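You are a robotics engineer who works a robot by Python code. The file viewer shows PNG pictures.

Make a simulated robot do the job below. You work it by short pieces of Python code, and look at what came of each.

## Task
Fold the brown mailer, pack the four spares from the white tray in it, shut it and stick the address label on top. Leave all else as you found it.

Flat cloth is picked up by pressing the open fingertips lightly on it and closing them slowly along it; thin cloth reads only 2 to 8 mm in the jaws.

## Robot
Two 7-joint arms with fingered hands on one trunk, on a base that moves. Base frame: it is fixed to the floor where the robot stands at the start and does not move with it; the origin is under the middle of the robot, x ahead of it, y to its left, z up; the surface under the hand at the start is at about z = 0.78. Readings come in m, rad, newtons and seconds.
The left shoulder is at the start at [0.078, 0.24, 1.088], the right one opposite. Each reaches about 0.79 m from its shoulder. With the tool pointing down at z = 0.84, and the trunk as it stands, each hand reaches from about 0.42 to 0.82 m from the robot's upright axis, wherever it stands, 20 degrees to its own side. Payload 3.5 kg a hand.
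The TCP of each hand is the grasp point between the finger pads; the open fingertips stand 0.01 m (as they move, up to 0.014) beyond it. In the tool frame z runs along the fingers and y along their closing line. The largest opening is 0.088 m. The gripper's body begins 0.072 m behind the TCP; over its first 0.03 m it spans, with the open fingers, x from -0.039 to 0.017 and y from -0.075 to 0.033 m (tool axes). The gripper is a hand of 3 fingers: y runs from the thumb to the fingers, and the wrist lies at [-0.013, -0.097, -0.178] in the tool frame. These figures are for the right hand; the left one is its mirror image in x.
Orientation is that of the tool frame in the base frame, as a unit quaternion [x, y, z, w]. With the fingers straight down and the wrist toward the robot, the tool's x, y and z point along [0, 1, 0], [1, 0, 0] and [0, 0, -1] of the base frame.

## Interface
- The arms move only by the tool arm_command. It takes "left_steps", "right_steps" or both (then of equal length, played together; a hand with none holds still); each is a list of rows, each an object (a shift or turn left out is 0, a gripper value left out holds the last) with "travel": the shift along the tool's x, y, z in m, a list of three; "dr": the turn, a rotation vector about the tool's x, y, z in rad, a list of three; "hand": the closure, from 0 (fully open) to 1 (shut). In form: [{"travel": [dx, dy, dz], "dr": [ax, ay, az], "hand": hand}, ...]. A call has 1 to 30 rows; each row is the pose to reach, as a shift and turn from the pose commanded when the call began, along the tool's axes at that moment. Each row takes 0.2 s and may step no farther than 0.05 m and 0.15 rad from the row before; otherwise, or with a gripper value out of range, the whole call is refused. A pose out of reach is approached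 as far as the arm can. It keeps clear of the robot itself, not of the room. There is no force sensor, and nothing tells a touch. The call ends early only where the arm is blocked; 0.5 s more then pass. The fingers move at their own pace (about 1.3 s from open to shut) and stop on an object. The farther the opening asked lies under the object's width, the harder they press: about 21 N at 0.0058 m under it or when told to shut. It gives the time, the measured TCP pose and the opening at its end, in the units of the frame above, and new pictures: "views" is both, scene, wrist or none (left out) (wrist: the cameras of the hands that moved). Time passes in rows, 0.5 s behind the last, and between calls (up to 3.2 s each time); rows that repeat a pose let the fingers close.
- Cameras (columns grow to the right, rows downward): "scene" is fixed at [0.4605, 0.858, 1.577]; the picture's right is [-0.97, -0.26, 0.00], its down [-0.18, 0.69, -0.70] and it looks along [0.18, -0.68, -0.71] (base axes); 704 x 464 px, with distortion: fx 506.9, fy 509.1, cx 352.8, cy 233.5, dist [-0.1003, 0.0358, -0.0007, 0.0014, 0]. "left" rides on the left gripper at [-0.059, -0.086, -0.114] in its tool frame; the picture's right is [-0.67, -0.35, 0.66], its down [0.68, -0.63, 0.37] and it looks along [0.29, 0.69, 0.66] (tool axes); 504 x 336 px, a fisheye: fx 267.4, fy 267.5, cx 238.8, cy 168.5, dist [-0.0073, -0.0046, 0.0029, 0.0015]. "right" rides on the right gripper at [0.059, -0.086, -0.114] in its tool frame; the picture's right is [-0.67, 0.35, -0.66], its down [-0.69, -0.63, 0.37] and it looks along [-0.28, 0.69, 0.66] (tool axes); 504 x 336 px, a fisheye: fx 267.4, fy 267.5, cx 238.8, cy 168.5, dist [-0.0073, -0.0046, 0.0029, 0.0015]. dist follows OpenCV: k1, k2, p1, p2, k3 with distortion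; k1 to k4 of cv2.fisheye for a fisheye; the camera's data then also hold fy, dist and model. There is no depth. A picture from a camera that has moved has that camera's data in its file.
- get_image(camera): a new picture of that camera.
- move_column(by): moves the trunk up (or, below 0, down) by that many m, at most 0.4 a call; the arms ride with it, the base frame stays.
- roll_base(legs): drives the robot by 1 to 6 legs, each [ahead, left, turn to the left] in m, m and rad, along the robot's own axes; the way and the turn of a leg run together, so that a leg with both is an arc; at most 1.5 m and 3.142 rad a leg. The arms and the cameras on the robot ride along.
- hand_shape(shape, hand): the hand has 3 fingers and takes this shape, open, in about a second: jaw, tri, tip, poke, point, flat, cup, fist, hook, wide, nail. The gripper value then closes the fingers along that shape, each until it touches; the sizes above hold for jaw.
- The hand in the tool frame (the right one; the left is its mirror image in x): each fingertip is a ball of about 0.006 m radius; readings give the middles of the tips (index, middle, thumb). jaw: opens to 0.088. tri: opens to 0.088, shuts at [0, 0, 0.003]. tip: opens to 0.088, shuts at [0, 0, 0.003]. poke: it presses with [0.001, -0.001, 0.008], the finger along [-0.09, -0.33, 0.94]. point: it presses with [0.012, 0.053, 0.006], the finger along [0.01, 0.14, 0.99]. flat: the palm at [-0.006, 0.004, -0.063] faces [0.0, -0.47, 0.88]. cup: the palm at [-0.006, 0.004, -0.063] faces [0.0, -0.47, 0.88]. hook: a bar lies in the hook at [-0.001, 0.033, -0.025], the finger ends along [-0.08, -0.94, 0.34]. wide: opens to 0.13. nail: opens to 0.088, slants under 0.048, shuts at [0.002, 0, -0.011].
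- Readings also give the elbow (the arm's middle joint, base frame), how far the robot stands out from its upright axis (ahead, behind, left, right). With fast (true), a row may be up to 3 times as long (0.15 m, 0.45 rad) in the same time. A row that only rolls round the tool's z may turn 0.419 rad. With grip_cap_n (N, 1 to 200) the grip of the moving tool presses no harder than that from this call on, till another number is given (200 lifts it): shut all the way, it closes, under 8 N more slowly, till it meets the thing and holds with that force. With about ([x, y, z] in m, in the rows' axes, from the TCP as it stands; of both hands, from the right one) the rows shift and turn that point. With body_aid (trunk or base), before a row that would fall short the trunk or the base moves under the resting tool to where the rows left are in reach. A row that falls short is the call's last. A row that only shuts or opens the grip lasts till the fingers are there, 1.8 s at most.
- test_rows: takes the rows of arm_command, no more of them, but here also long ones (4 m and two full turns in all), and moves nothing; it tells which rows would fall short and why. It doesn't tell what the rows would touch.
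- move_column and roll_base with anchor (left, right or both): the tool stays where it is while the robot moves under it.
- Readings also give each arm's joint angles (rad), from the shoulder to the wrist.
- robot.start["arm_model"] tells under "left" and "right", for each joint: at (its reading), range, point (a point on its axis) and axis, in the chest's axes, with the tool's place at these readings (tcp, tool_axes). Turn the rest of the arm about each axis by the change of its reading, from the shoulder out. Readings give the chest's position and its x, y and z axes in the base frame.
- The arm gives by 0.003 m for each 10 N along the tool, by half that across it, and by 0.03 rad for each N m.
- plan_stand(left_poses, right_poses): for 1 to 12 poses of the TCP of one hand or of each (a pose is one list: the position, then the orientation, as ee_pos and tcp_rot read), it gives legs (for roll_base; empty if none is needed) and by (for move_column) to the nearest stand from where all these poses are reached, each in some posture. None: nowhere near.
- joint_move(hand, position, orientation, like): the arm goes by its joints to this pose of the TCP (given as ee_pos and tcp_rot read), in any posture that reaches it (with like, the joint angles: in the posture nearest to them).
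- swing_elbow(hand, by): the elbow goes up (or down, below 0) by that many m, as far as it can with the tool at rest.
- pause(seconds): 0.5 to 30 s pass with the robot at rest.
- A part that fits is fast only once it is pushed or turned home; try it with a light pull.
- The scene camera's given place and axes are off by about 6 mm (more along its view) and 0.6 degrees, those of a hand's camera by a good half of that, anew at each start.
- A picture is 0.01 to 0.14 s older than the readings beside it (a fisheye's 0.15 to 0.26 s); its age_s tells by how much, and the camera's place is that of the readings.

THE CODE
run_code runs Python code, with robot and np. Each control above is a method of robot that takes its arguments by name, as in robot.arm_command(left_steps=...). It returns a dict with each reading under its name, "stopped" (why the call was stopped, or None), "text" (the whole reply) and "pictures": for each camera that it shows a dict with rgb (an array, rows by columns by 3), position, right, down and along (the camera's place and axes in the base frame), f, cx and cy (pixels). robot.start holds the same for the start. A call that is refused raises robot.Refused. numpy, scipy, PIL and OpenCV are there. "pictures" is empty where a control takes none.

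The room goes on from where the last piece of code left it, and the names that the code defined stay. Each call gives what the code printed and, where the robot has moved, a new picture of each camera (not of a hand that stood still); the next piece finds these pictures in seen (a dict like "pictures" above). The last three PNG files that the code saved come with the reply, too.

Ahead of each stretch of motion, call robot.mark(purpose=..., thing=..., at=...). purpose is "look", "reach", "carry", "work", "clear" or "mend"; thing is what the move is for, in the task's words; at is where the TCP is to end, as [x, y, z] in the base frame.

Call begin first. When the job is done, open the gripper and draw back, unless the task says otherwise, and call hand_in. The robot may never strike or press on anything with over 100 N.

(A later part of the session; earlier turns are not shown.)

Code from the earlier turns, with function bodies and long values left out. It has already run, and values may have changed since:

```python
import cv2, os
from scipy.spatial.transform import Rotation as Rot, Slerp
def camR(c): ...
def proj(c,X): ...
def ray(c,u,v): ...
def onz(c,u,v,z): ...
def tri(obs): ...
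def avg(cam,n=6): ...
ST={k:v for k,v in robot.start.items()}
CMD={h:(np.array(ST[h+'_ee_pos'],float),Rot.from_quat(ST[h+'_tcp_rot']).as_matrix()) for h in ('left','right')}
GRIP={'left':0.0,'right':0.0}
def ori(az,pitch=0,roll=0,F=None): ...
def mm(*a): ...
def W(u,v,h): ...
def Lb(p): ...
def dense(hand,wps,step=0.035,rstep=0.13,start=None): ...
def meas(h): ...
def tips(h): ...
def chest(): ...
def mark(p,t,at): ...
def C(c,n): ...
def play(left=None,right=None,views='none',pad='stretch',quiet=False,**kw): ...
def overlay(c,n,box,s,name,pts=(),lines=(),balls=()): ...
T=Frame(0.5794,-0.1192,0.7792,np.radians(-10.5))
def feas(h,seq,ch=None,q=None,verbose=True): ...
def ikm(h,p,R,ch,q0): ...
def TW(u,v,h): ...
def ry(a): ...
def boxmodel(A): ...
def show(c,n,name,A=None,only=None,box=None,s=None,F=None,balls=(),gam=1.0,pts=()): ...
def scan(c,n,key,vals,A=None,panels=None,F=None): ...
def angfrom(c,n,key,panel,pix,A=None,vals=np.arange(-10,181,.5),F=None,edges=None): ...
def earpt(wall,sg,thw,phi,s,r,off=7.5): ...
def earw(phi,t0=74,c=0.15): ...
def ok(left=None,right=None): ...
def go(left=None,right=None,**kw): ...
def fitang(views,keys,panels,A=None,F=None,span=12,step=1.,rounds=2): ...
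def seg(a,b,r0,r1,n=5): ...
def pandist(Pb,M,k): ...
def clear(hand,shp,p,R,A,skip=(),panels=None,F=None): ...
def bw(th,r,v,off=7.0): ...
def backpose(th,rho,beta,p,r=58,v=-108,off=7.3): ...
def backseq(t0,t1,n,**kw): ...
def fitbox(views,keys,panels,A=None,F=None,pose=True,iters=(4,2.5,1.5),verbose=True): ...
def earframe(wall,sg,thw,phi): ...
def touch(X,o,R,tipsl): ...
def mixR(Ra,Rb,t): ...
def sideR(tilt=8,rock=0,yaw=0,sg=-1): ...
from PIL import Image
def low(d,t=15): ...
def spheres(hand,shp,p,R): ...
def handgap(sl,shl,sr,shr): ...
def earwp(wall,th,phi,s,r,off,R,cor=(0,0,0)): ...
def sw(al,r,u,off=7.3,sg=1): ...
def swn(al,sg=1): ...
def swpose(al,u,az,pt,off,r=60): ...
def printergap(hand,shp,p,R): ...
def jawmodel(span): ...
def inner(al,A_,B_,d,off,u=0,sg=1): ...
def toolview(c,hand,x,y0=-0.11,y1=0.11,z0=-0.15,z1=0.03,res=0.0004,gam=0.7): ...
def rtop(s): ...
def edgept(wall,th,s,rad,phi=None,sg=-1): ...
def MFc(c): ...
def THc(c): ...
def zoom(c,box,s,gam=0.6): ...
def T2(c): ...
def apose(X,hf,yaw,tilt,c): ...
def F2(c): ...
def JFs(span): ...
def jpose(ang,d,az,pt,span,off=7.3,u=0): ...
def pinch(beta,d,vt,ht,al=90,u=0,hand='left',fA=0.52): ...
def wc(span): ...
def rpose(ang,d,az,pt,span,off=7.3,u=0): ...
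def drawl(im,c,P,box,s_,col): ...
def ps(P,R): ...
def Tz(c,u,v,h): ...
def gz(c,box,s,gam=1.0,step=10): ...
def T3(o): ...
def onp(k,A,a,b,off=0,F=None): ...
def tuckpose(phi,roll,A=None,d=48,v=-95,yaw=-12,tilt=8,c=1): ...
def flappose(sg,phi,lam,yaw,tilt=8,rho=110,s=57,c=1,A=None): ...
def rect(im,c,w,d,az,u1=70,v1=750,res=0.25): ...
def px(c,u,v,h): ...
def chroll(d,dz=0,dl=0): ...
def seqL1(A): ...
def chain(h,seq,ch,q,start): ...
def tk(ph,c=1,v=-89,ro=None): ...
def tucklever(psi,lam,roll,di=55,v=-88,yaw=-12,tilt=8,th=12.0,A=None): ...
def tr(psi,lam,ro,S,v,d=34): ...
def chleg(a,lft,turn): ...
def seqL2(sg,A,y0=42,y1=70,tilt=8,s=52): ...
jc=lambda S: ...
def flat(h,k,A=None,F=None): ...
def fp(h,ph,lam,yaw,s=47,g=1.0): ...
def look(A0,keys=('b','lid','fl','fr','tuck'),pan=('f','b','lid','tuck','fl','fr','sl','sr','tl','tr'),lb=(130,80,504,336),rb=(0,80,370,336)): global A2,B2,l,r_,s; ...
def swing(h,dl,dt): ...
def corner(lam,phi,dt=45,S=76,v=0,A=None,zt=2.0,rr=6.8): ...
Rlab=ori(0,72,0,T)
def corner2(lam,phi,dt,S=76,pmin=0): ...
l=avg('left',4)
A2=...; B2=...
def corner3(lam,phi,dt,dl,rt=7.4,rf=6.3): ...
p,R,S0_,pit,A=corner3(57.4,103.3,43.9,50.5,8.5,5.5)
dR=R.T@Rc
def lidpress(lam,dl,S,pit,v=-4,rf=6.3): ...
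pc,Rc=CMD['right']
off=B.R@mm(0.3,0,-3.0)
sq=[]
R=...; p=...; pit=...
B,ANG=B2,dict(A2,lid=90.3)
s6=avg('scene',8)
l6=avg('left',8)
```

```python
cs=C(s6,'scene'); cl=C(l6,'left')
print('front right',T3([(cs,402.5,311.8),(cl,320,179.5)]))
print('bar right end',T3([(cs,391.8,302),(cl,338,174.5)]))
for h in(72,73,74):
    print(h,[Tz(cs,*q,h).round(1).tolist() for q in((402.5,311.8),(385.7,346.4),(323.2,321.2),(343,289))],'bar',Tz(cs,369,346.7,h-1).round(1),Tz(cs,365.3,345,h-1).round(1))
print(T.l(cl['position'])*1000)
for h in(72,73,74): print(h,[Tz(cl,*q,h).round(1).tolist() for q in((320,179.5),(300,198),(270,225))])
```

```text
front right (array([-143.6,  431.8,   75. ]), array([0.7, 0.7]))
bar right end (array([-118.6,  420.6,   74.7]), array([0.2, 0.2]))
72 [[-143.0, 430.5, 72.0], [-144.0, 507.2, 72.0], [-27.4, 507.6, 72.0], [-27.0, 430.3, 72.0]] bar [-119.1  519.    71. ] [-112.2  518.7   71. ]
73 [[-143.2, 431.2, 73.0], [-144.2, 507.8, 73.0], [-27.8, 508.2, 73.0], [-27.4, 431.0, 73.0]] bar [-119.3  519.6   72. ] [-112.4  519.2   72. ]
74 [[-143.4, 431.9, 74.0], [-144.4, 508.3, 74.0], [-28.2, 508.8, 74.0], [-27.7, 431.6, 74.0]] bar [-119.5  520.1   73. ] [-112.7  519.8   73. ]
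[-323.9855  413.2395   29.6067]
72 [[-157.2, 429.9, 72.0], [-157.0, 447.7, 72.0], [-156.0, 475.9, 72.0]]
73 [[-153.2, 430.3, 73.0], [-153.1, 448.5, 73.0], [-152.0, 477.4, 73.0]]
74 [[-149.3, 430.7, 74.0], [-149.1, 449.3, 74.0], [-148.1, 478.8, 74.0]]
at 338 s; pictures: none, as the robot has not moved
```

```python
pc,Rc=CMD['right']; Rpr=ori(40,22)
wr=[(pc+mm(0,0,-2),Rc,GRIP['right']),(pc+mm(0,0,-3.5),Rc,GRIP['right']),(pc+mm(0,0,-3.5),Rc,GRIP['right'])]
mark('work','mailer lid',wr[-1][0])
go(right=wr); print(ST['right_fingertips'])
pc,Rc=CMD['right']; g0=GRIP['right']
wr=[(pc+mm(0,0,6),Rc,g0),(pc+mm(0,0,30),Rc,g0,0.014),(W(30,-45,150),Rpr,1.0,0.025)]
srr=dense('right',wr); feas('right',srr)
plg=TW(-134.5,469.8,75.2); gl=jc(36)
sl=dense('left',[(TW(-150,469.8,75.4),Rlab,gl,0.014),(plg,Rlab,gl,0.008)])
sl=[(*CMD['left'],gl)]*(len(srr)-len(sl))+sl
print(len(srr),len(sl))
mark('reach','address label',plg)
go(left=sl,right=srr)
look(dict(ANG,lid=90),keys=('lid',),pan=('f','b','lid','sl','sr','tl','tr'),lb=(280,0,504,200),rb=(0,60,380,336))
print((T.l(tips('left'))*1000).round(1))
Image.fromarray(zoom(l,(150,110,400,300),4.5,0.6)).save('l.png')
```

```text
EXTRA ["right joints allow a turn about the tool's z of: [1.396, -1.92]"]
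right tcpB [-68.2  -1.7  87.7] meas-cmd(B,mm) [ 2.5 -0.5  6.8] rot err deg [-0.4 -1.8 -0.1] gap 0.0773 tipsB [[-24.3, 3.7, 83.9], [-21.7, -11.5, 85.7], [-112.7, -1.6, 85.1]]
[[0.0052, 0.0439, 0.0036], [-0.01, 0.0465, 0.0019], [0.0003, -0.0445, 0.0028]]
  err 0.0 mm margin (np.float64(0.67), np.int64(2)) q [ 1.27  0.65 -0.71  1.29  1.3  -0.91  0.29] elbow [ 0.18 -0.16  1.  ]
10 10
EXTRA ["left joints allow a turn about the tool's z of: [4.538, -2.094]", "right joints allow a turn about the tool's z of: [2.269, -1.047]"]
left tcpB [-39.2 253.6  75.6] meas-cmd(B,mm) [ 0.5 -0.6  0.4] rot err deg [-0.1 -0.  -0.1] gap 0.0227 tipsB [[-31.4, 247.7, 91.4], [-30.9, 262.2, 91.9], [-41.8, 254.8, 57.5]]
right tcpB [ 29.5 -45.5 152.8] meas-cmd(B,mm) [-0.5 -0.5  2.8] rot err deg [-0.  -0.2 -0.1] gap 0.0 tipsB [[30.8, -37.4, 151.3], [40.1, -48.6, 152.4], [24.9, -49.5, 146.6]]
fitbox shift [0.3 2. ] yaw -8.82 {'lid': 90.2} 0.128
[-88.6 218.6   0. ]
[[-126.   463.6   91.4]
 [-125.8  478.1   91.9]
 [-136.6  470.4   57.5]]
at 341 s; pictures: scene, right, left, r.png, s.png, l.png
```

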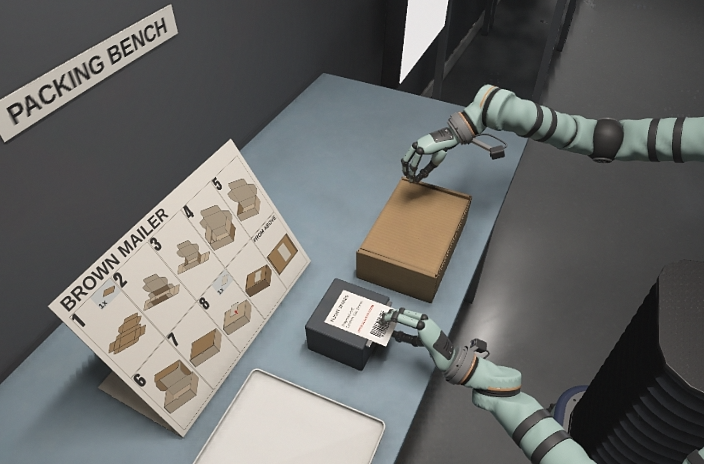

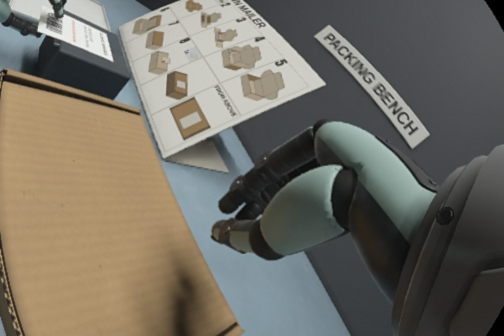

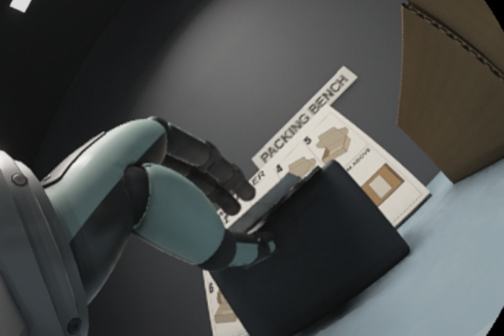

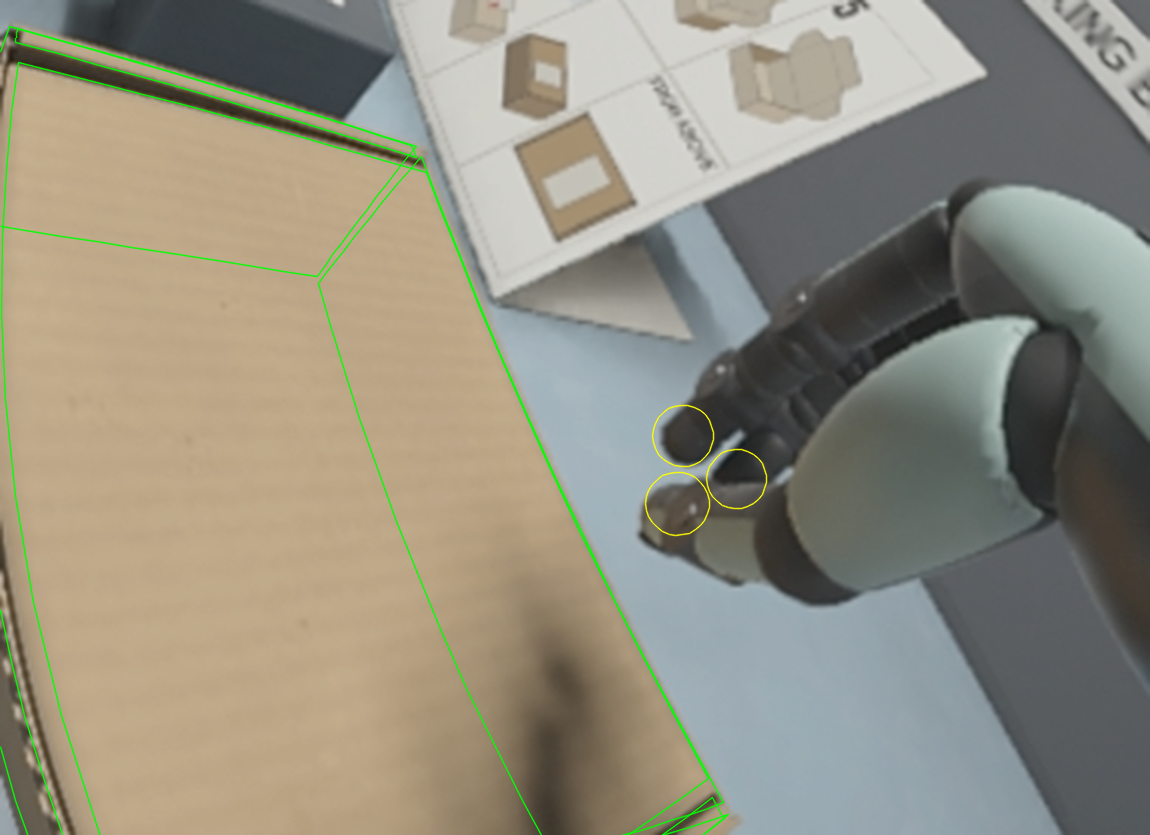

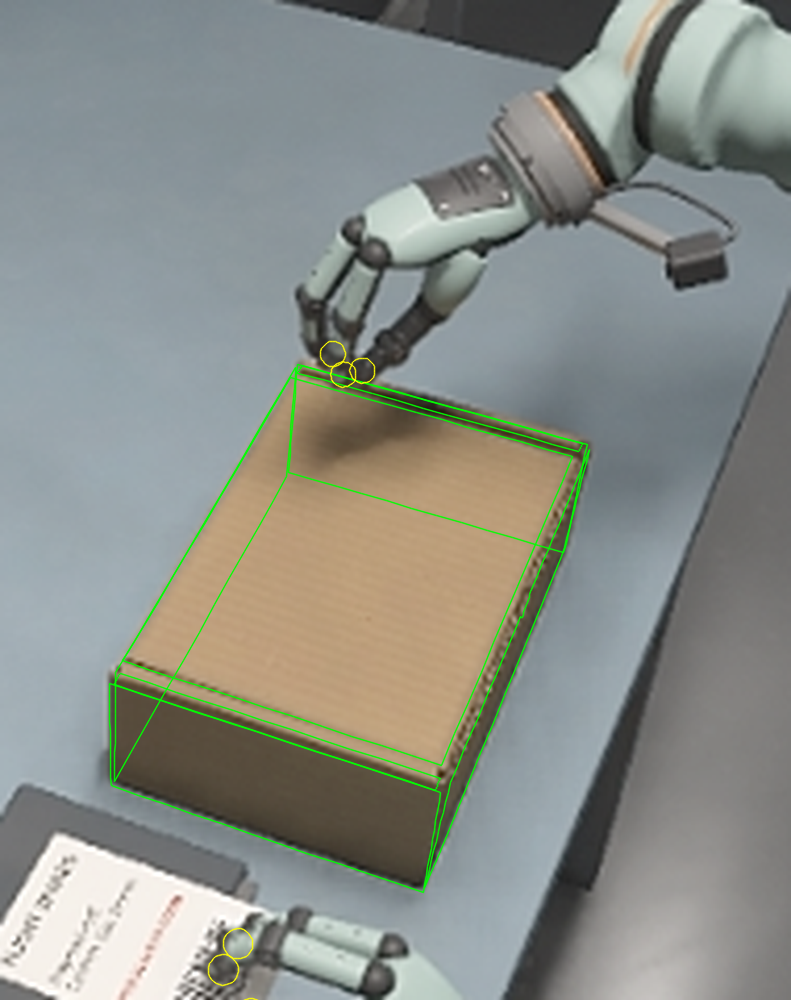

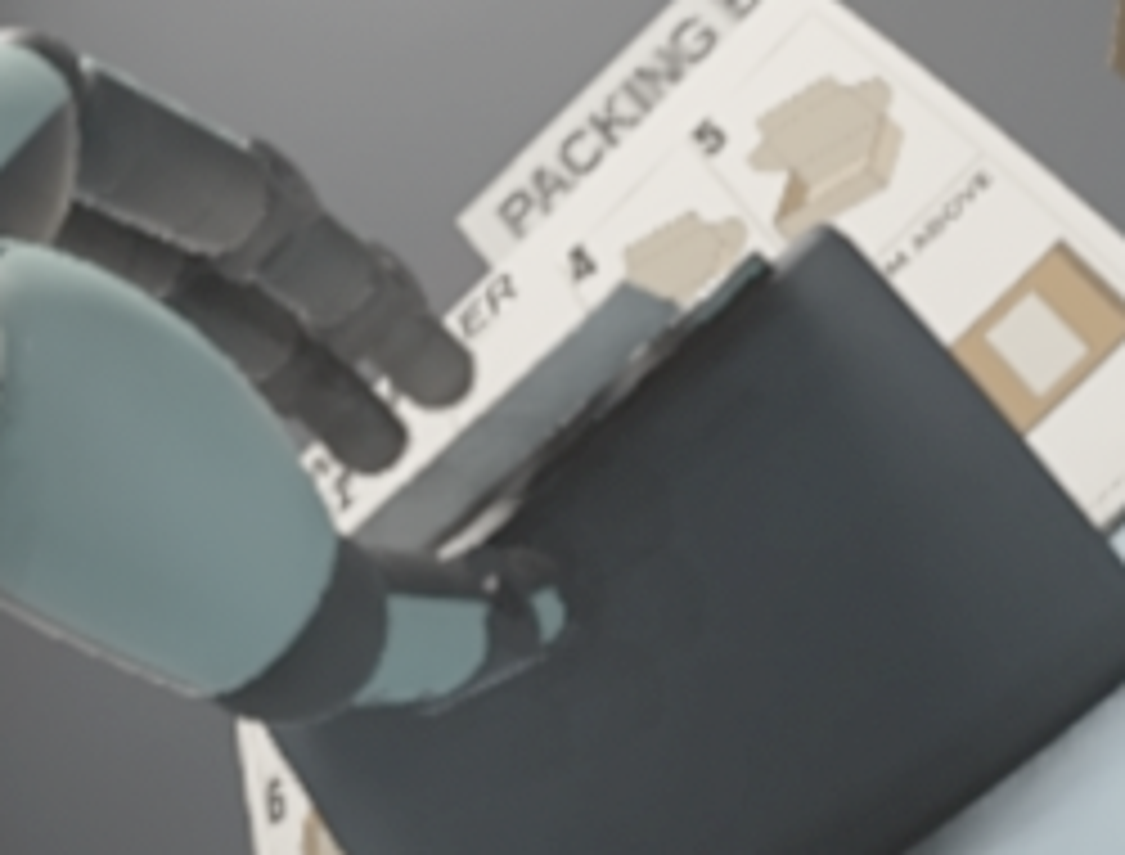

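```python
B,ANG=B2,dict(A2)
r8=avg('right',8); l8=avg('left',8)
Image.fromarray(np.hstack([gz(r8,(160,88,220,148),9,0.9,5),gz(l8,(352,155,412,215),9,0.9,5)])).save('a.png')
```

```text
at 341 s; pictures: a.png
```

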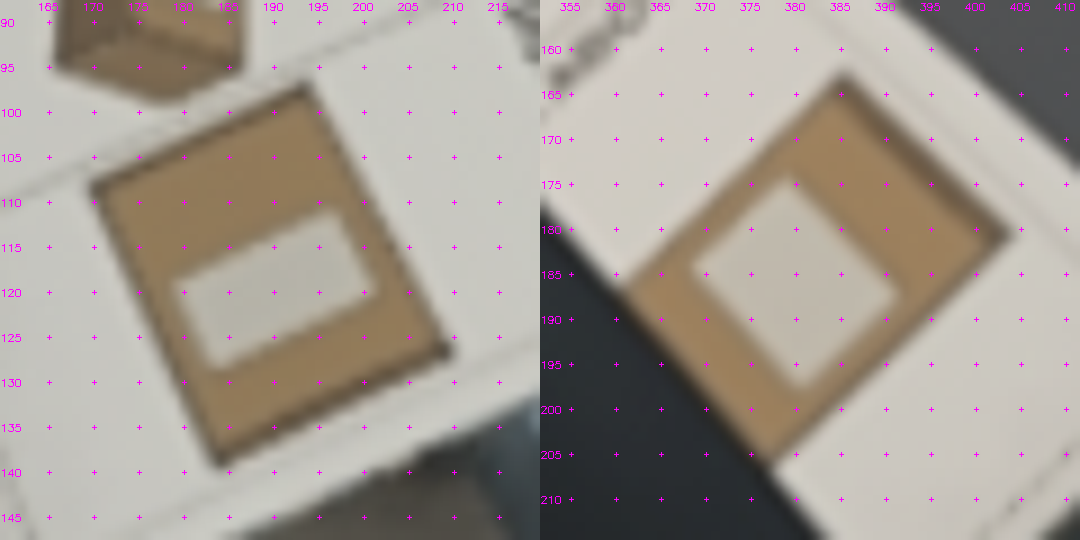

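```python
def und(c,P):
    o=[]
    for u,v in P:
        w=camR(c)@ray(c,u,v); o.append(w[:2]/w[2])
    return np.array(o,np.float32)
cr=C(r8,'right')
Hm=cv2.getPerspectiveTransform(und(cr,[(169.3,107.7),(193.7,96.3),(210.2,127),(183.6,139.8)]),np.array([[-81,125],[81,125],[81,-125],[-81,-125]],np.float32))
q=cv2.perspectiveTransform(und(cr,[(178.5,118.8),(197,110.7),(201.7,120),(183.3,129)])[None],Hm)[0]; print(q.round(1),q.mean(0))
# upright view of the lower right part of the card
P=und(cr,[(169.3,107.7),(193.7,96.3),(210.2,127),(183.6,139.8)])
Hi=np.linalg.inv(Hm); us=np.arange(260,-200,-0.7); vs=np.arange(900,-200,-1.0)*0.9; U,V=np.meshgrid(us,vs,indexing='ij')
xy=cv2.perspectiveTransform(np.stack([U,V],-1).astype(np.float32),Hi); d=np.concatenate([xy,np.ones_like(xy[...,:1])],-1)@camR(cr)
uv=proj(cr,cr['position']+d).astype(np.float32); Image.fromarray(cv2.remap(r8['rgb'],uv[...,0],uv[...,1],cv2.INTER_CUBIC)).save('a.png')
```

```text
[[-58.3  19.1]
 [ 58.3  14.8]
 [ 57.4 -58.6]
 [-57.7 -60. ]] [ -0.0799 -21.1615]
at 341 s; pictures: a.png
```

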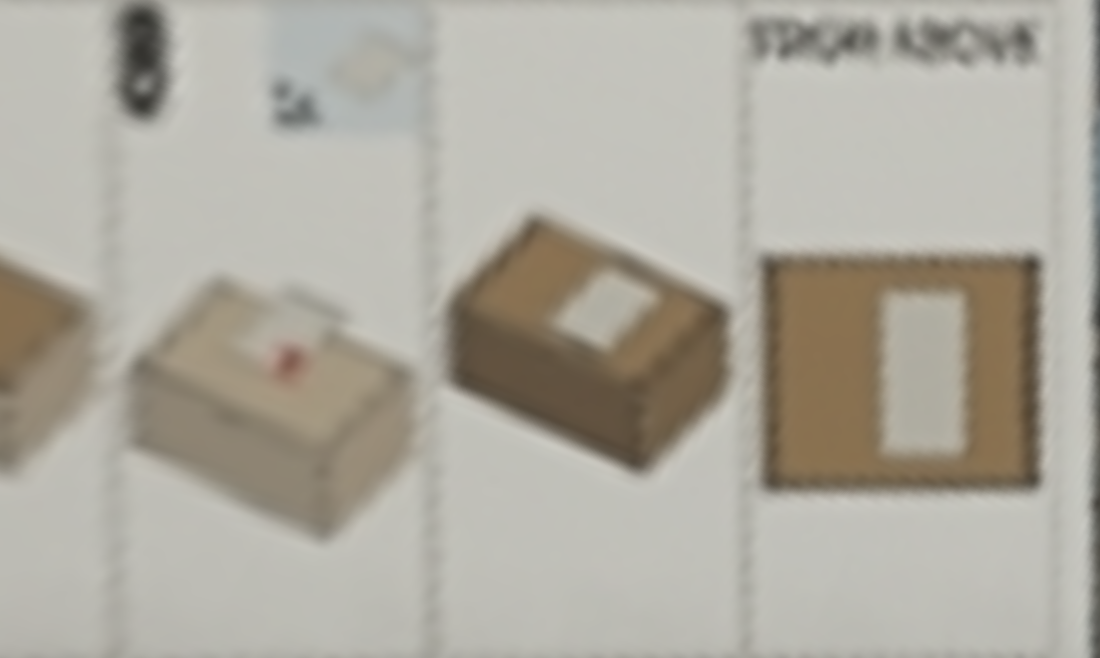

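```python
plg=TW(-133.5,470,75.0)
mark('carry','address label',W(-46,-21,96))
play(left=[(plg,Rlab,gl),(plg,Rlab,1.0)],grip_cap_n=12)
print(ST['left_fingertips'],(T.l(tips('left'))*1000).round(1))
go(left=dense('left',[(TW(-134.5,470,82),Rlab,1.0,0.007),(TW(-138,470,96),Rlab,1.0,0.008),(TW(-140,468,122),Rlab,1.0,0.013)]))
print(ST['left_fingertips'],(T.l(tips('left'))*1000).round(1))
s=avg('scene',6); l=avg('left',6); r_=avg('right',6)
Image.fromarray(gz(s,(300,250,440,370),7.5,0.8,10)).save('s.png')
Image.fromarray(gz(l,(170,110,400,300),4.5,0.6)).save('l.png')
Image.fromarray(gz(r_,(0,0,150,100),7,0.7)).save('r.png')
```

```text
EXTRA ["left joints allow a turn about the tool's z of: [4.538, -2.094]"]
left tcpB [-33.9 252.4  77.2] meas-cmd(B,mm) [ 3.6 -0.2  2.2] rot err deg [-0.2 -0.1 -0.2] gap 0.0 tipsB [[-29.0, 247.2, 80.2], [-29.6, 260.9, 81.2], [-33.8, 252.4, 70.9]]
[[-0.0051, 0.0044, 0.0039], [0.0086, 0.0051, 0.0026], [0.0, -0.006, 0.002]] [[-124.9  464.8   80.2]
 [-125.8  478.5   81.2]
 [-129.8  469.9   70.9]]
EXTRA ["left joints allow a turn about the tool's z of: [4.538, -2.094]"]
left tcpB [-45.8 251.  123.7] meas-cmd(B,mm) [-1.8  0.2  1.7] rot err deg [-0.1 -0.2 -0.2] gap 0.0 tipsB [[-42.4, 245.5, 126.2], [-41.5, 259.5, 127.7], [-45.8, 250.3, 120.6]]
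[[-0.0054, 0.0035, 0.0027], [0.0086, 0.0051, 0.0026], [-0.0007, -0.0029, 0.001]] [[-138.2  462.7  126.2]
 [-137.7  476.7  127.7]
 [-141.7  467.4  120.6]]
at 345 s; pictures: scene, left, s.png, l.png, r.png
```

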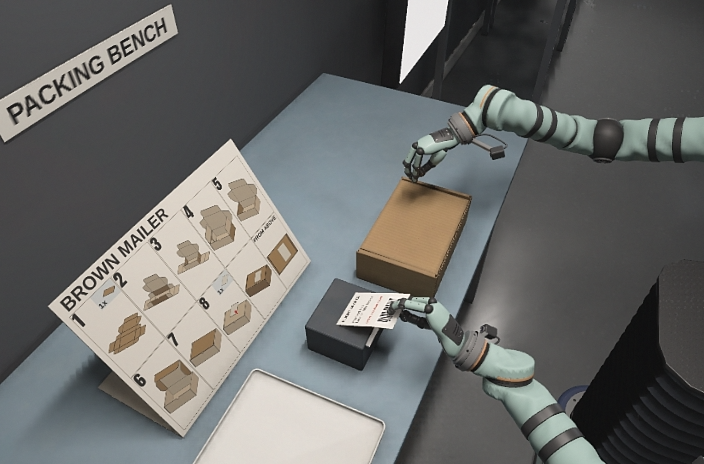

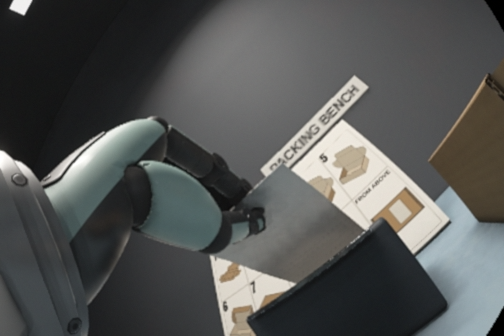

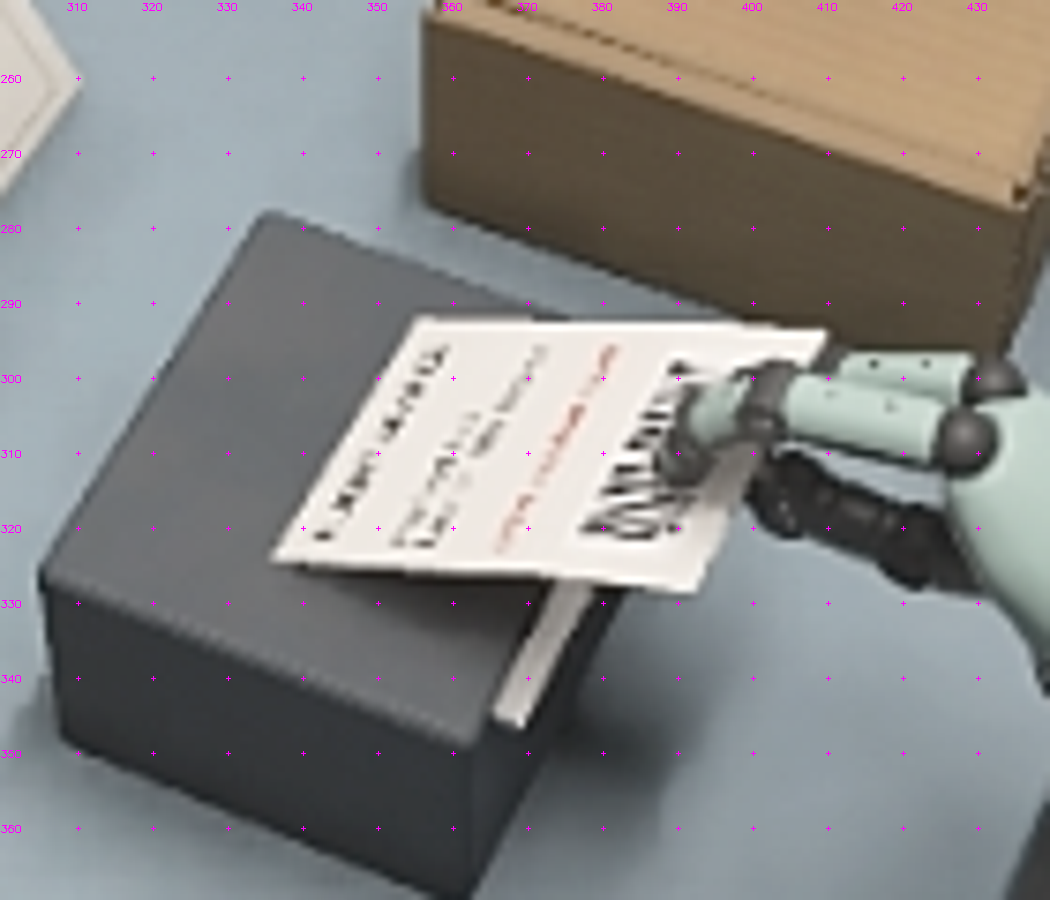

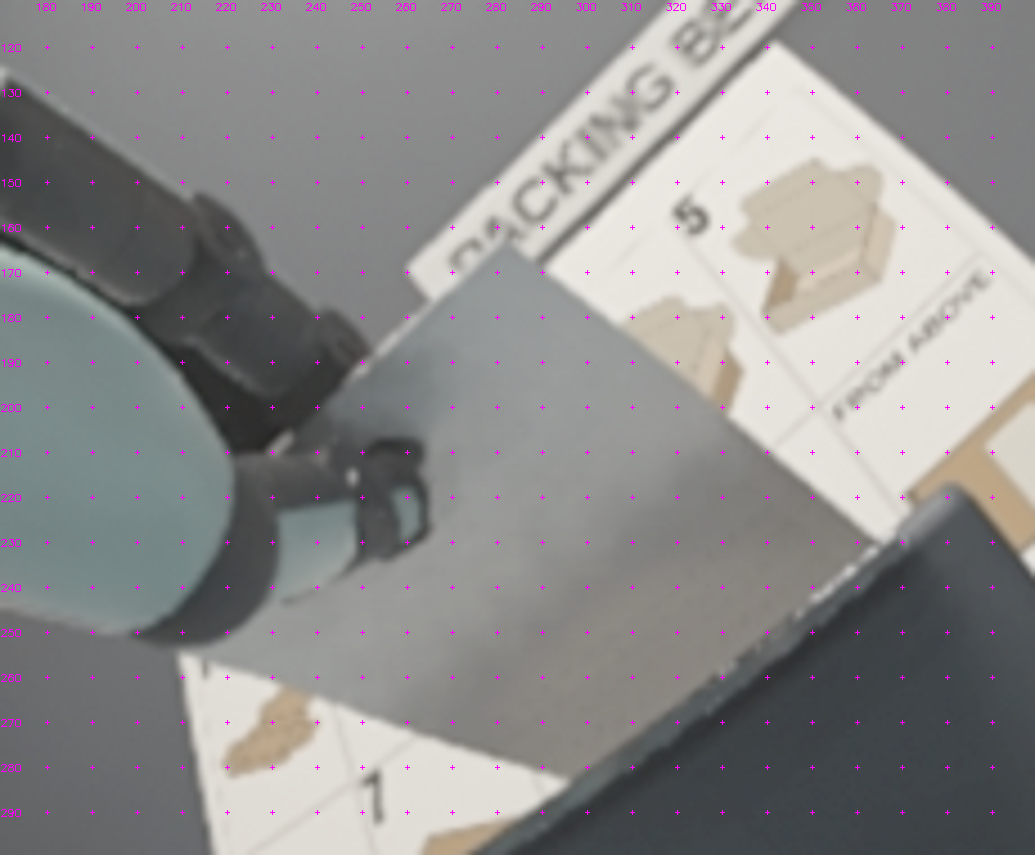

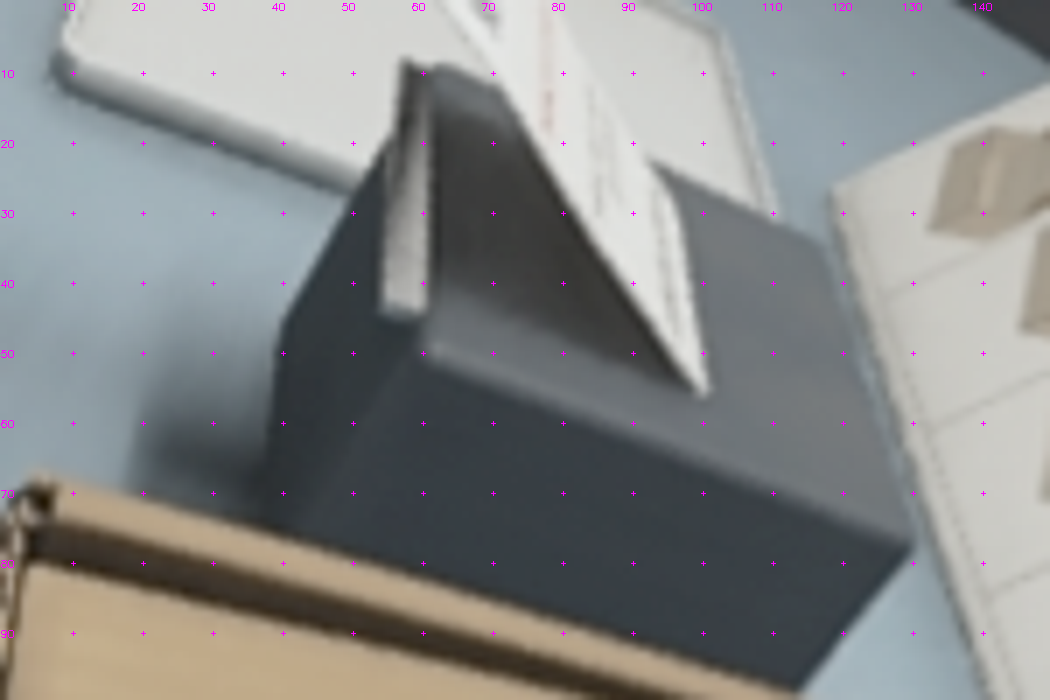

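```python
from scipy.optimize import least_squares
LC=np.array([[-58,-38.3,0],[-58,38.3,0],[58,38.3,0],[58,-38.3,0]])/1000  # near right, near left, far left, far right
def fitlabel(obs,x0):
    def res(x):
        P=x[:3]+LC@Rot.from_rotvec(x[3:]).as_matrix().T
        return np.concatenate([proj(c,P[i])-np.array(uv) for c,i,uv in obs])
    o=least_squares(res,x0); x=o.x; R=Rot.from_rotvec(x[3:]).as_matrix(); print('res',np.abs(o.fun).max().round(1)); return x[:3],R
cs=C(s,'scene'); cl=C(l,'left'); cr=C(r_,'right')
obs=[(cs,0,(410.3,293.5)),(cs,1,(392.5,328.5)),(cs,2,(335.5,324.3)),(cs,3,(355.3,291.8)),(cl,0,(282,164)),(cl,1,(209.5,254.5)),(cr,3,(100.7,56))]
pL,RL=fitlabel(obs,np.r_[TW(-100,470,100),Rot.from_matrix(T.R@ry(25)).as_rotvec()])
print((T.l(pL+LC@RL.T)*1000).round(1),Rot.from_matrix(T.R.T@RL).as_euler('ZYX',degrees=True).round(1))
p,R=meas('left'); LIN=(R.T@(pL-p),R.T@RL); print((LIN[0]*1000).round(1),((tips('left')-pL)@RL*1000).round(1))
```

```text
res 7.9
[[-148.5  429.5  128.6]
 [-145.9  505.7  121.5]
 [ -44.7  496.9   65.4]
 [ -47.4  420.7   72.5]] [-4.9 28.9 -6.1]
[ -4.7 -11.6  51.2] [[-50.3  -4.7   5.1]
 [-51.7   9.1   7.6]
 [-51.1   0.4  -1.2]]
at 345 s; pictures: none, as the robot has not moved
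```

```python
obs=[o for o in obs if not(o[0] is cl and o[1]==1)]
pL,RL=fitlabel(obs,np.r_[TW(-100,470,100),Rot.from_matrix(T.R@ry(25)).as_rotvec()])
print((T.l(pL+LC@RL.T)*1000).round(1),Rot.from_matrix(T.R.T@RL).as_euler('ZYX',degrees=True).round(1))
p,R=meas('left'); LIN=(R.T@(pL-p),R.T@RL); print((LIN[0]*1000).round(1),((tips('left')-pL)@RL*1000).round(1))
Q=pL+LC[[0,1,2,3,0]]@RL.T
overlay(l,'left',(170,110,400,300),4.5,'l.png',lines=[Q],balls=tips('left')); overlay(s,'scene',(300,250,440,370),7,'s.png',lines=[Q],balls=tips('left'))
```

```text
res 0.9
[[-153.7  430.2  127. ]
 [-152.9  506.8  128.1]
 [ -49.3  506.6   76. ]
 [ -50.   430.    74.9]] [-0.1 26.7  1. ]
[ 0.5 -8.8 45.2] [[-43.9  -5.7   5.7]
 [-44.2   8.3   7. ]
 [-44.6  -1.1  -1. ]]
at 345 s; pictures: l.png, s.png
```

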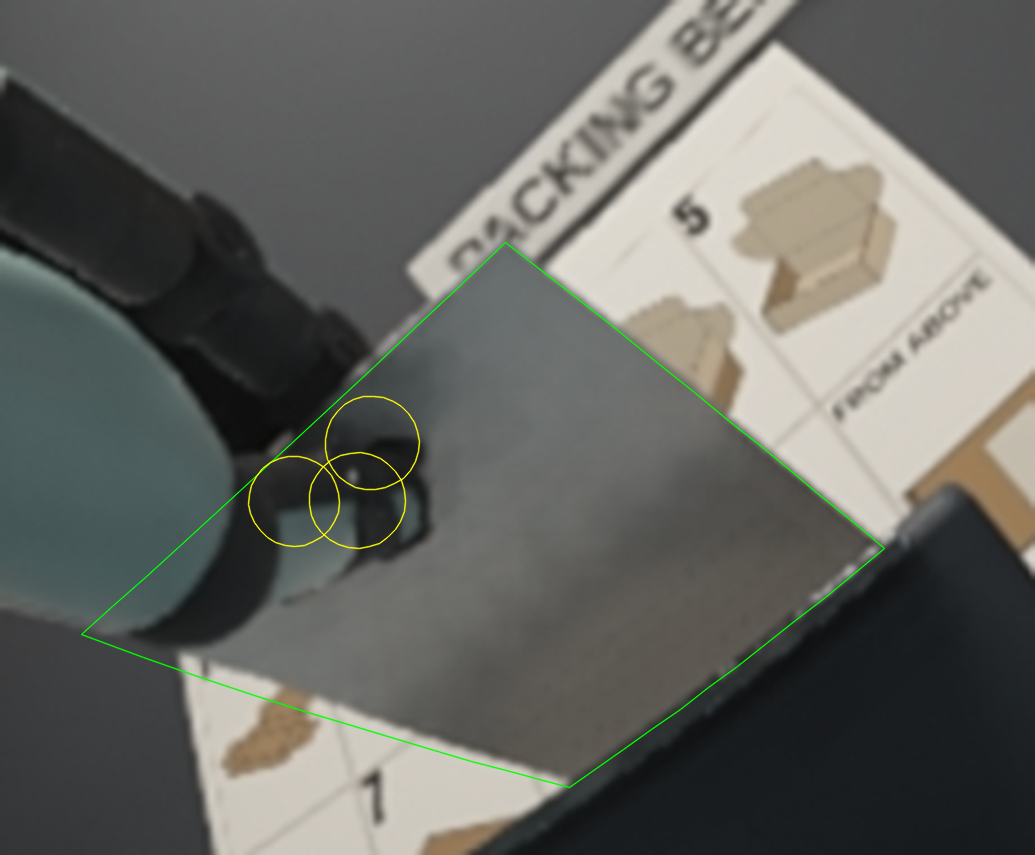

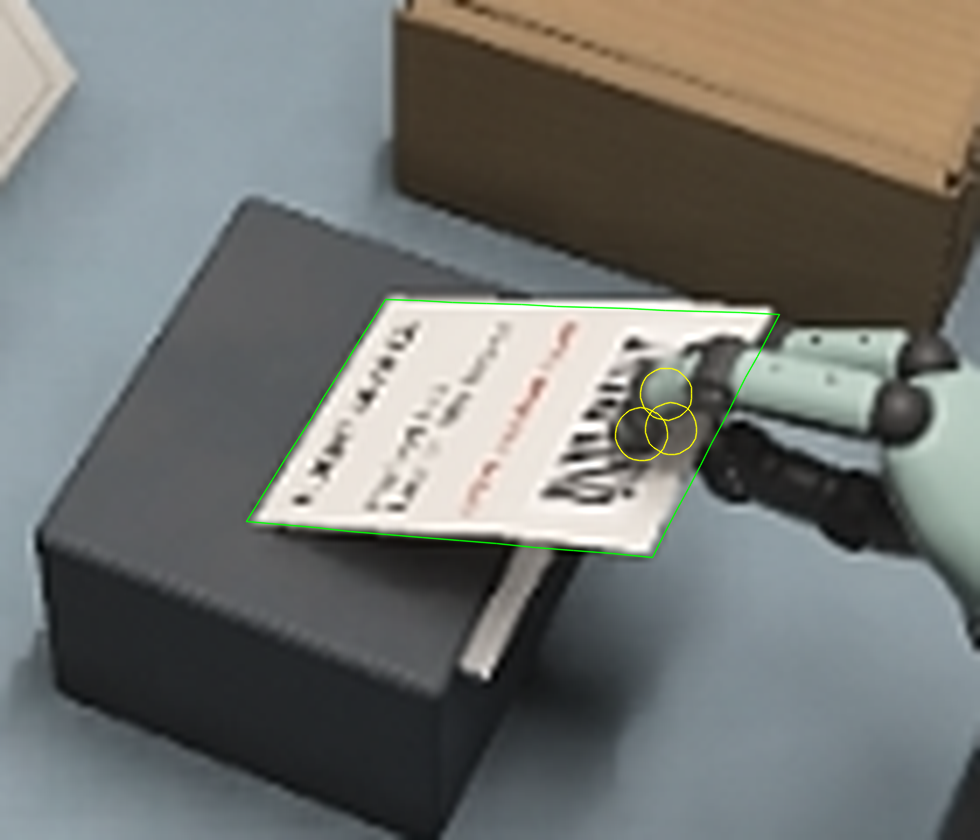

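```python
HL=79.3; UF=59.0; VL=-21.0
def labpose(tilt,pitch,lift=0):
    """left TCP with the label's far edge at its place (lift mm over the lid)"""
    t=np.radians(tilt); R=ori(0,pitch); X=W(UF-102*np.cos(t),VL-0.5,HL+lift+102*np.sin(t))
    return X-R@pinch_loc,R
pinch_loc=LIN[0]+LIN[1]@mm(-44,0,0); print(pinch_loc*1000)
ch=chest(); qr=np.array(ST['right_joint angles']); ql=np.array(ST['left_joint angles'])
for tilt,pit in((26.7,72),(18,68),(13,64),(11,60)):
    p,R=labpose(tilt,pit); print(tilt,pit,Lb(p),ikm('left',p,R,ch,ql),low(clear('left',jawmodel(.012),p,R,ANG,panels=['lid','f']),20),low(clear('left',jawmodel(.026),p,R,ANG,panels=['lid','f']),20))
pl_,Rl_=labpose(13,64)
for az,pit in((40,22),(50,22),(60,22),(50,32),(60,32),(50,10)):
    R=ori(az,pit); p=W(47,VL,89)-R@mm(0,-5,2)
    print(az,pit,ikm('right',p,R,ch,qr),handgap([(pl_,Rl_,1)],jawmodel(.026),[(p,R,1)],jawmodel(.012)),handgap([(*labpose(26.7,72),1)],jawmodel(.012),[(p,R,1)],jawmodel(.012)))
```

```text
[ 0.4064 -2.0249  1.6945]
26.7 72 [-33.1 -21.9 127.6] 0.51(2) {} {}
18 68 [-38.8 -21.9 113.3] 0.51(2) {} {'thumb': (14, 'lid')}
13 64 [-41.  -21.9 104.8] 0.51(2) {'thumb': (12, 'lid')} {'thumb': (6, 'lid')}
11 60 [-41.6 -21.9 101.4] 0.52(2) {'middle': (19, 'lid'), 'thumb': (9, 'lid')} {'thumb': (3, 'lid')}
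40 22 0.80(2) [4] [-5]
50 22 0.76(2) [22] [16]
60 22 0.67(4) [42] [37]
50 32 0.75(2) [23] [24]
60 32 0.65(2) [43] [37]
50 10 0.70(4) [29] [16]
at 345 s; pictures: none, as the robot has not moved
```

```python
Rpr=ori(60,22); pt,Rt=labpose(26.7,72,10); p2,_=labpose(26.7,72,24)
pc,Rc=CMD['left']
sl=dense('left',[(pc+mm(0,0,12),Rc,1.0),(pc+B.R@mm(0,-14,28),Rc,1.0,0.022),(W(-38,60,154),Rt,1.0,0.035),(p2+B.R@mm(0,14,0),Rt,1.0,0.028),(pt,Rt,1.0,0.01)])
srr=dense('right',[(W(52,-34,140),Rpr,1.0,0.01)]); srr=srr+[srr[-1]]*(len(sl)-len(srr))
print(len(sl),handgap(sl,jawmodel(.012),srr,jawmodel(.012)))
go(left=sl,right=srr)
print(ST['left_fingertips'])
s=avg('scene',6); l=avg('left',6); r_=avg('right',6)
p,R=meas('left'); pL,RL=p+R@LIN[0],R@LIN[1]; Q=pL+LC[[0,1,2,3,0]]@RL.T; print(Lb(Q))
Image.fromarray(gz(s,(360,170,480,290),8.5,0.8,10)).save('s.png')
overlay(l,'left',(170,110,400,300),4.5,'l.png',lines=[Q]); Image.fromarray(gz(r_,(0,60,300,336),3.6,0.8,20)).save('r.png')
print(proj(C(s,'scene'),Q[:4]).round(1),proj(C(r_,'right'),Q[:4]).round(1))
```

```text
13 [276, 258, 228, 200, 174, 148, 124, 102, 87, 75, 61, 59, 58]
EXTRA ["left joints allow a turn about the tool's z of: [2.443, -0.698]", "right joints allow a turn about the tool's z of: [2.269, -0.175]"]
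left tcpB [-34.2 -21.2 139.9] meas-cmd(B,mm) [-1.   0.7  2.3] rot err deg [-0.1 -0.1 -0.3] gap 0.0001 tipsB [[-29.9, -28.3, 142.8], [-30.5, -12.6, 144.2], [-33.3, -22.3, 135.7]]
right tcpB [ 52.5 -36.  140.2] meas-cmd(B,mm) [ 0.5 -2.   0.2] rot err deg [-0.1 -0.3 -0. ] gap 0.0 tipsB [[48.4, -33.8, 137.4], [60.8, -37.2, 138.2], [53.6, -35.7, 140.0]]
[[-0.007, 0.0041, 0.0032], [0.0087, 0.0052, 0.0021], [-0.001, -0.0037, 0.0021]]
[[-46.1 -59.1 143.2]
 [-45.3  17.5 144.3]
 [ 58.3  17.2  92.1]
 [ 57.5 -59.4  90.9]
 [-46.1 -59.1 143.2]]
[[451.  186.8]
 [439.4 210.4]
 [387.1 215.1]
 [400.6 192.7]] [[ 62.9 190.6]
 [ 95.8  72.4]
 [178.  191.1]
 [193.8 283.4]]
at 349 s; pictures: scene, right, left, s.png, l.png, r.png
```

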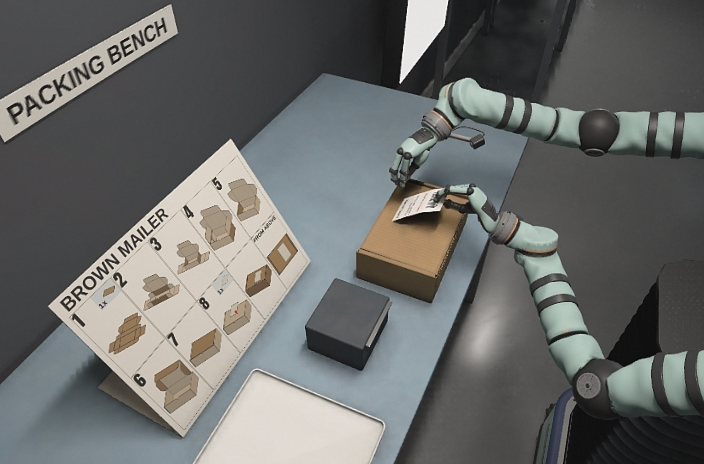

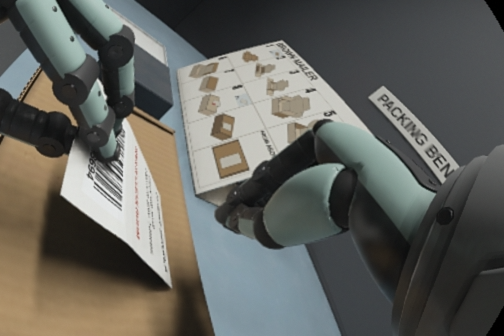

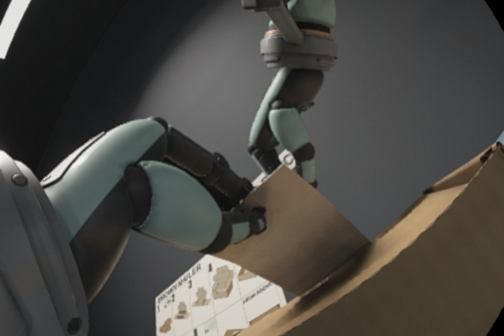

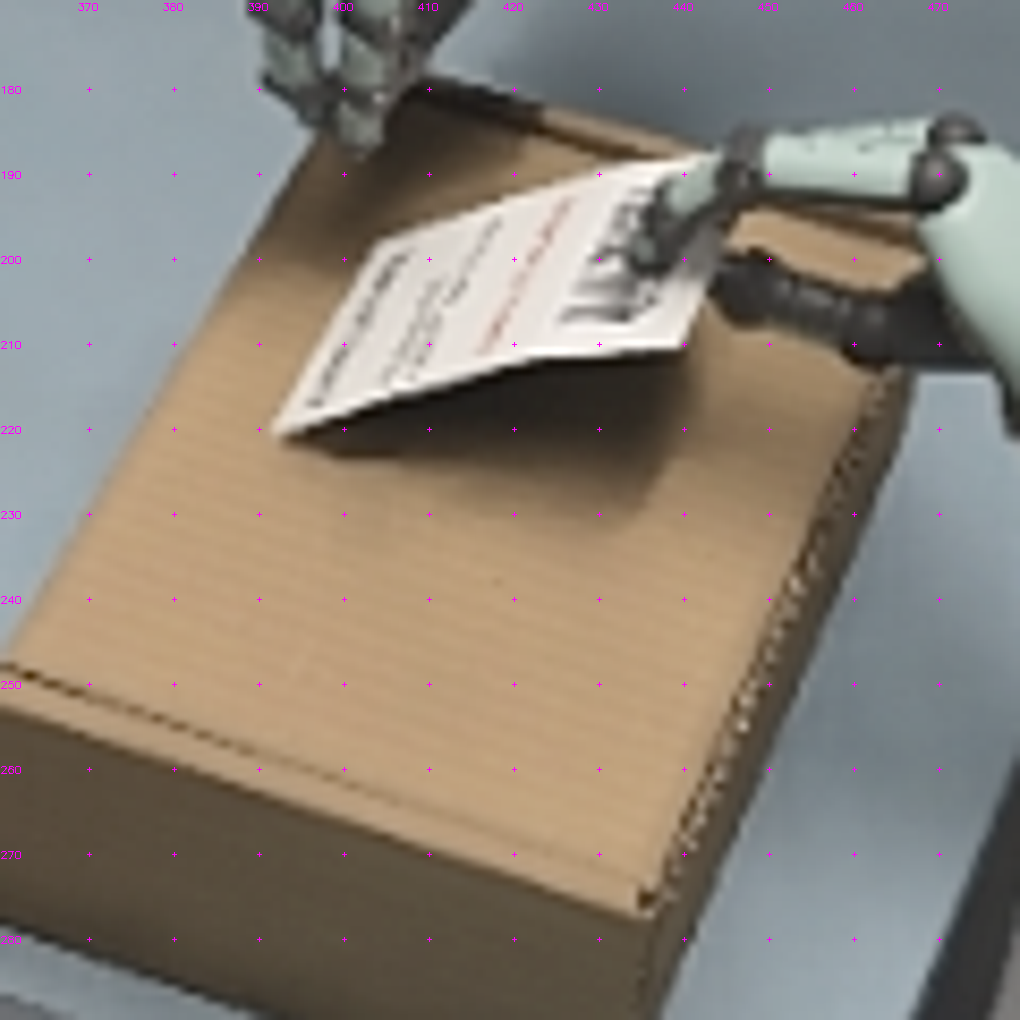

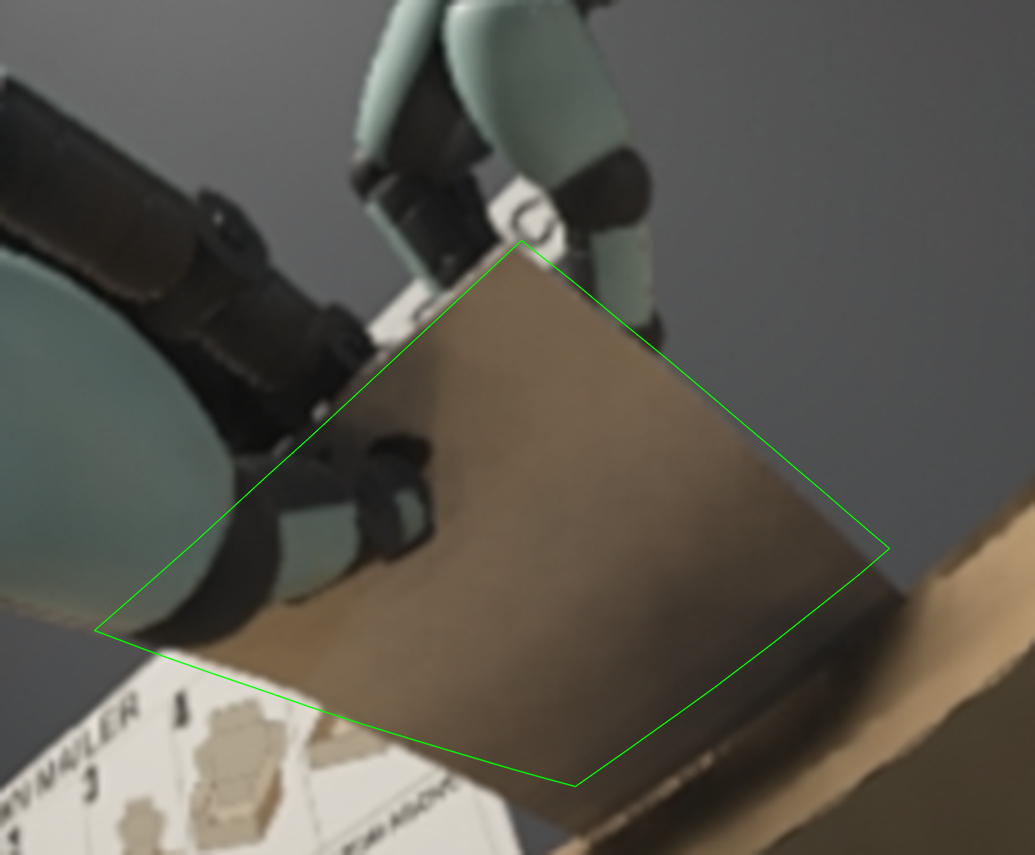

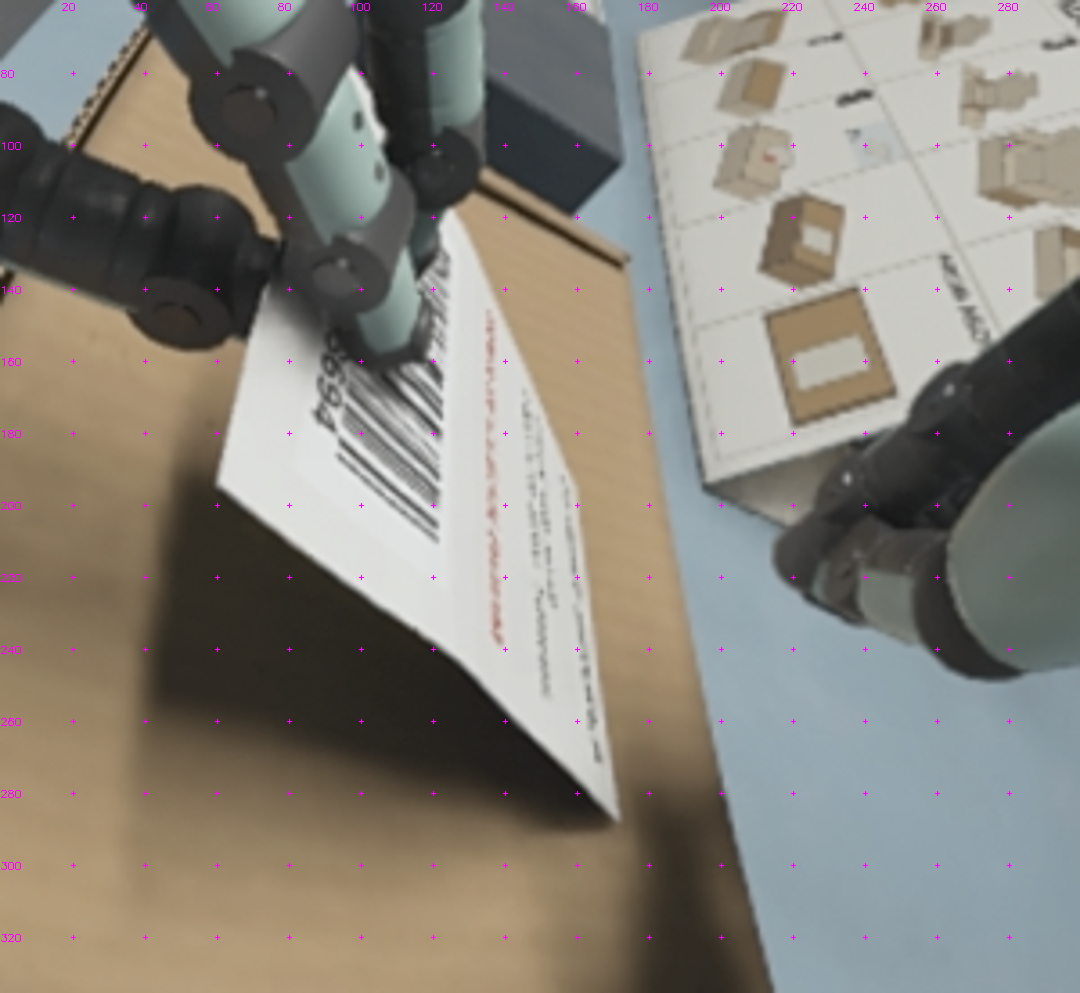

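```python
cs=C(s,'scene'); cl=C(l,'left'); cr=C(r_,'right')
def B3(o): X,e=tri(o); return Lb(X),(np.array(e)*1000).round(1)
print('far right',B3([(cs,404,197.8),(cr,171.8,288)]))
print('far left',B3([(cs,391.5,220.8),(cr,160,195)]))
print('near right',B3([(cl,283,164.5),(cr,59.7,194.3)]))
print('kink right',B3([(cs,427,190.3),(cr,127,243.5)]))
for h in(79.3,82): print(h,Lb(onz(cr,171.8,288,T.o[2]+h/1000)),Lb(onz(cr,160,195,T.o[2]+h/1000)),Lb(onz(cs,404,197.8,T.o[2]+h/1000)),Lb(onz(cs,391.5,220.8,T.o[2]+h/1000)))
B2,A2=fitbox([('scene',s),('right',r_),('left',l)],['lid'],['f','b','lid','sl','sr','tl','tr'],iters=(1.5,1.0))
print(ST['right_fingertips'])
Image.fromarray(gz(r_,(110,170,210,310),7,0.7,10)).save('r.png'); Image.fromarray(gz(l,(270,210,400,320),8,0.5,10)).save('l.png')
```

```text
far right (array([ 48.6, -59.4,  79.2]), array([0.5, 0.5]))
far left (array([48.4, 17.3, 80.4]), array([0.4, 0.4]))
near right (array([-47. , -58.8, 142.3]), array([1.2, 1.2]))
kink right (array([ -2.5, -55.8, 118.1]), array([3.7, 3.7]))
79.3 [ 48.  -59.5  79.3] [49.8 18.4 79.3] [ 49.  -59.7  79.3] [48.4 16.5 79.3]
82 [ 45.7 -60.5  82. ] [47.5 15.8 82. ] [ 48.2 -56.8  82. ] [47.5 19.2 82. ]
fitbox shift [-1.6 -1.7] yaw -9.32 {'lid': 89.5} 0.129
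[[0.0047, -0.0011, 0.0025], [-0.0077, 0.0021, 0.0031], [-0.0008, 0.0007, 0.0005]]
at 349 s; pictures: r.png, l.png
```

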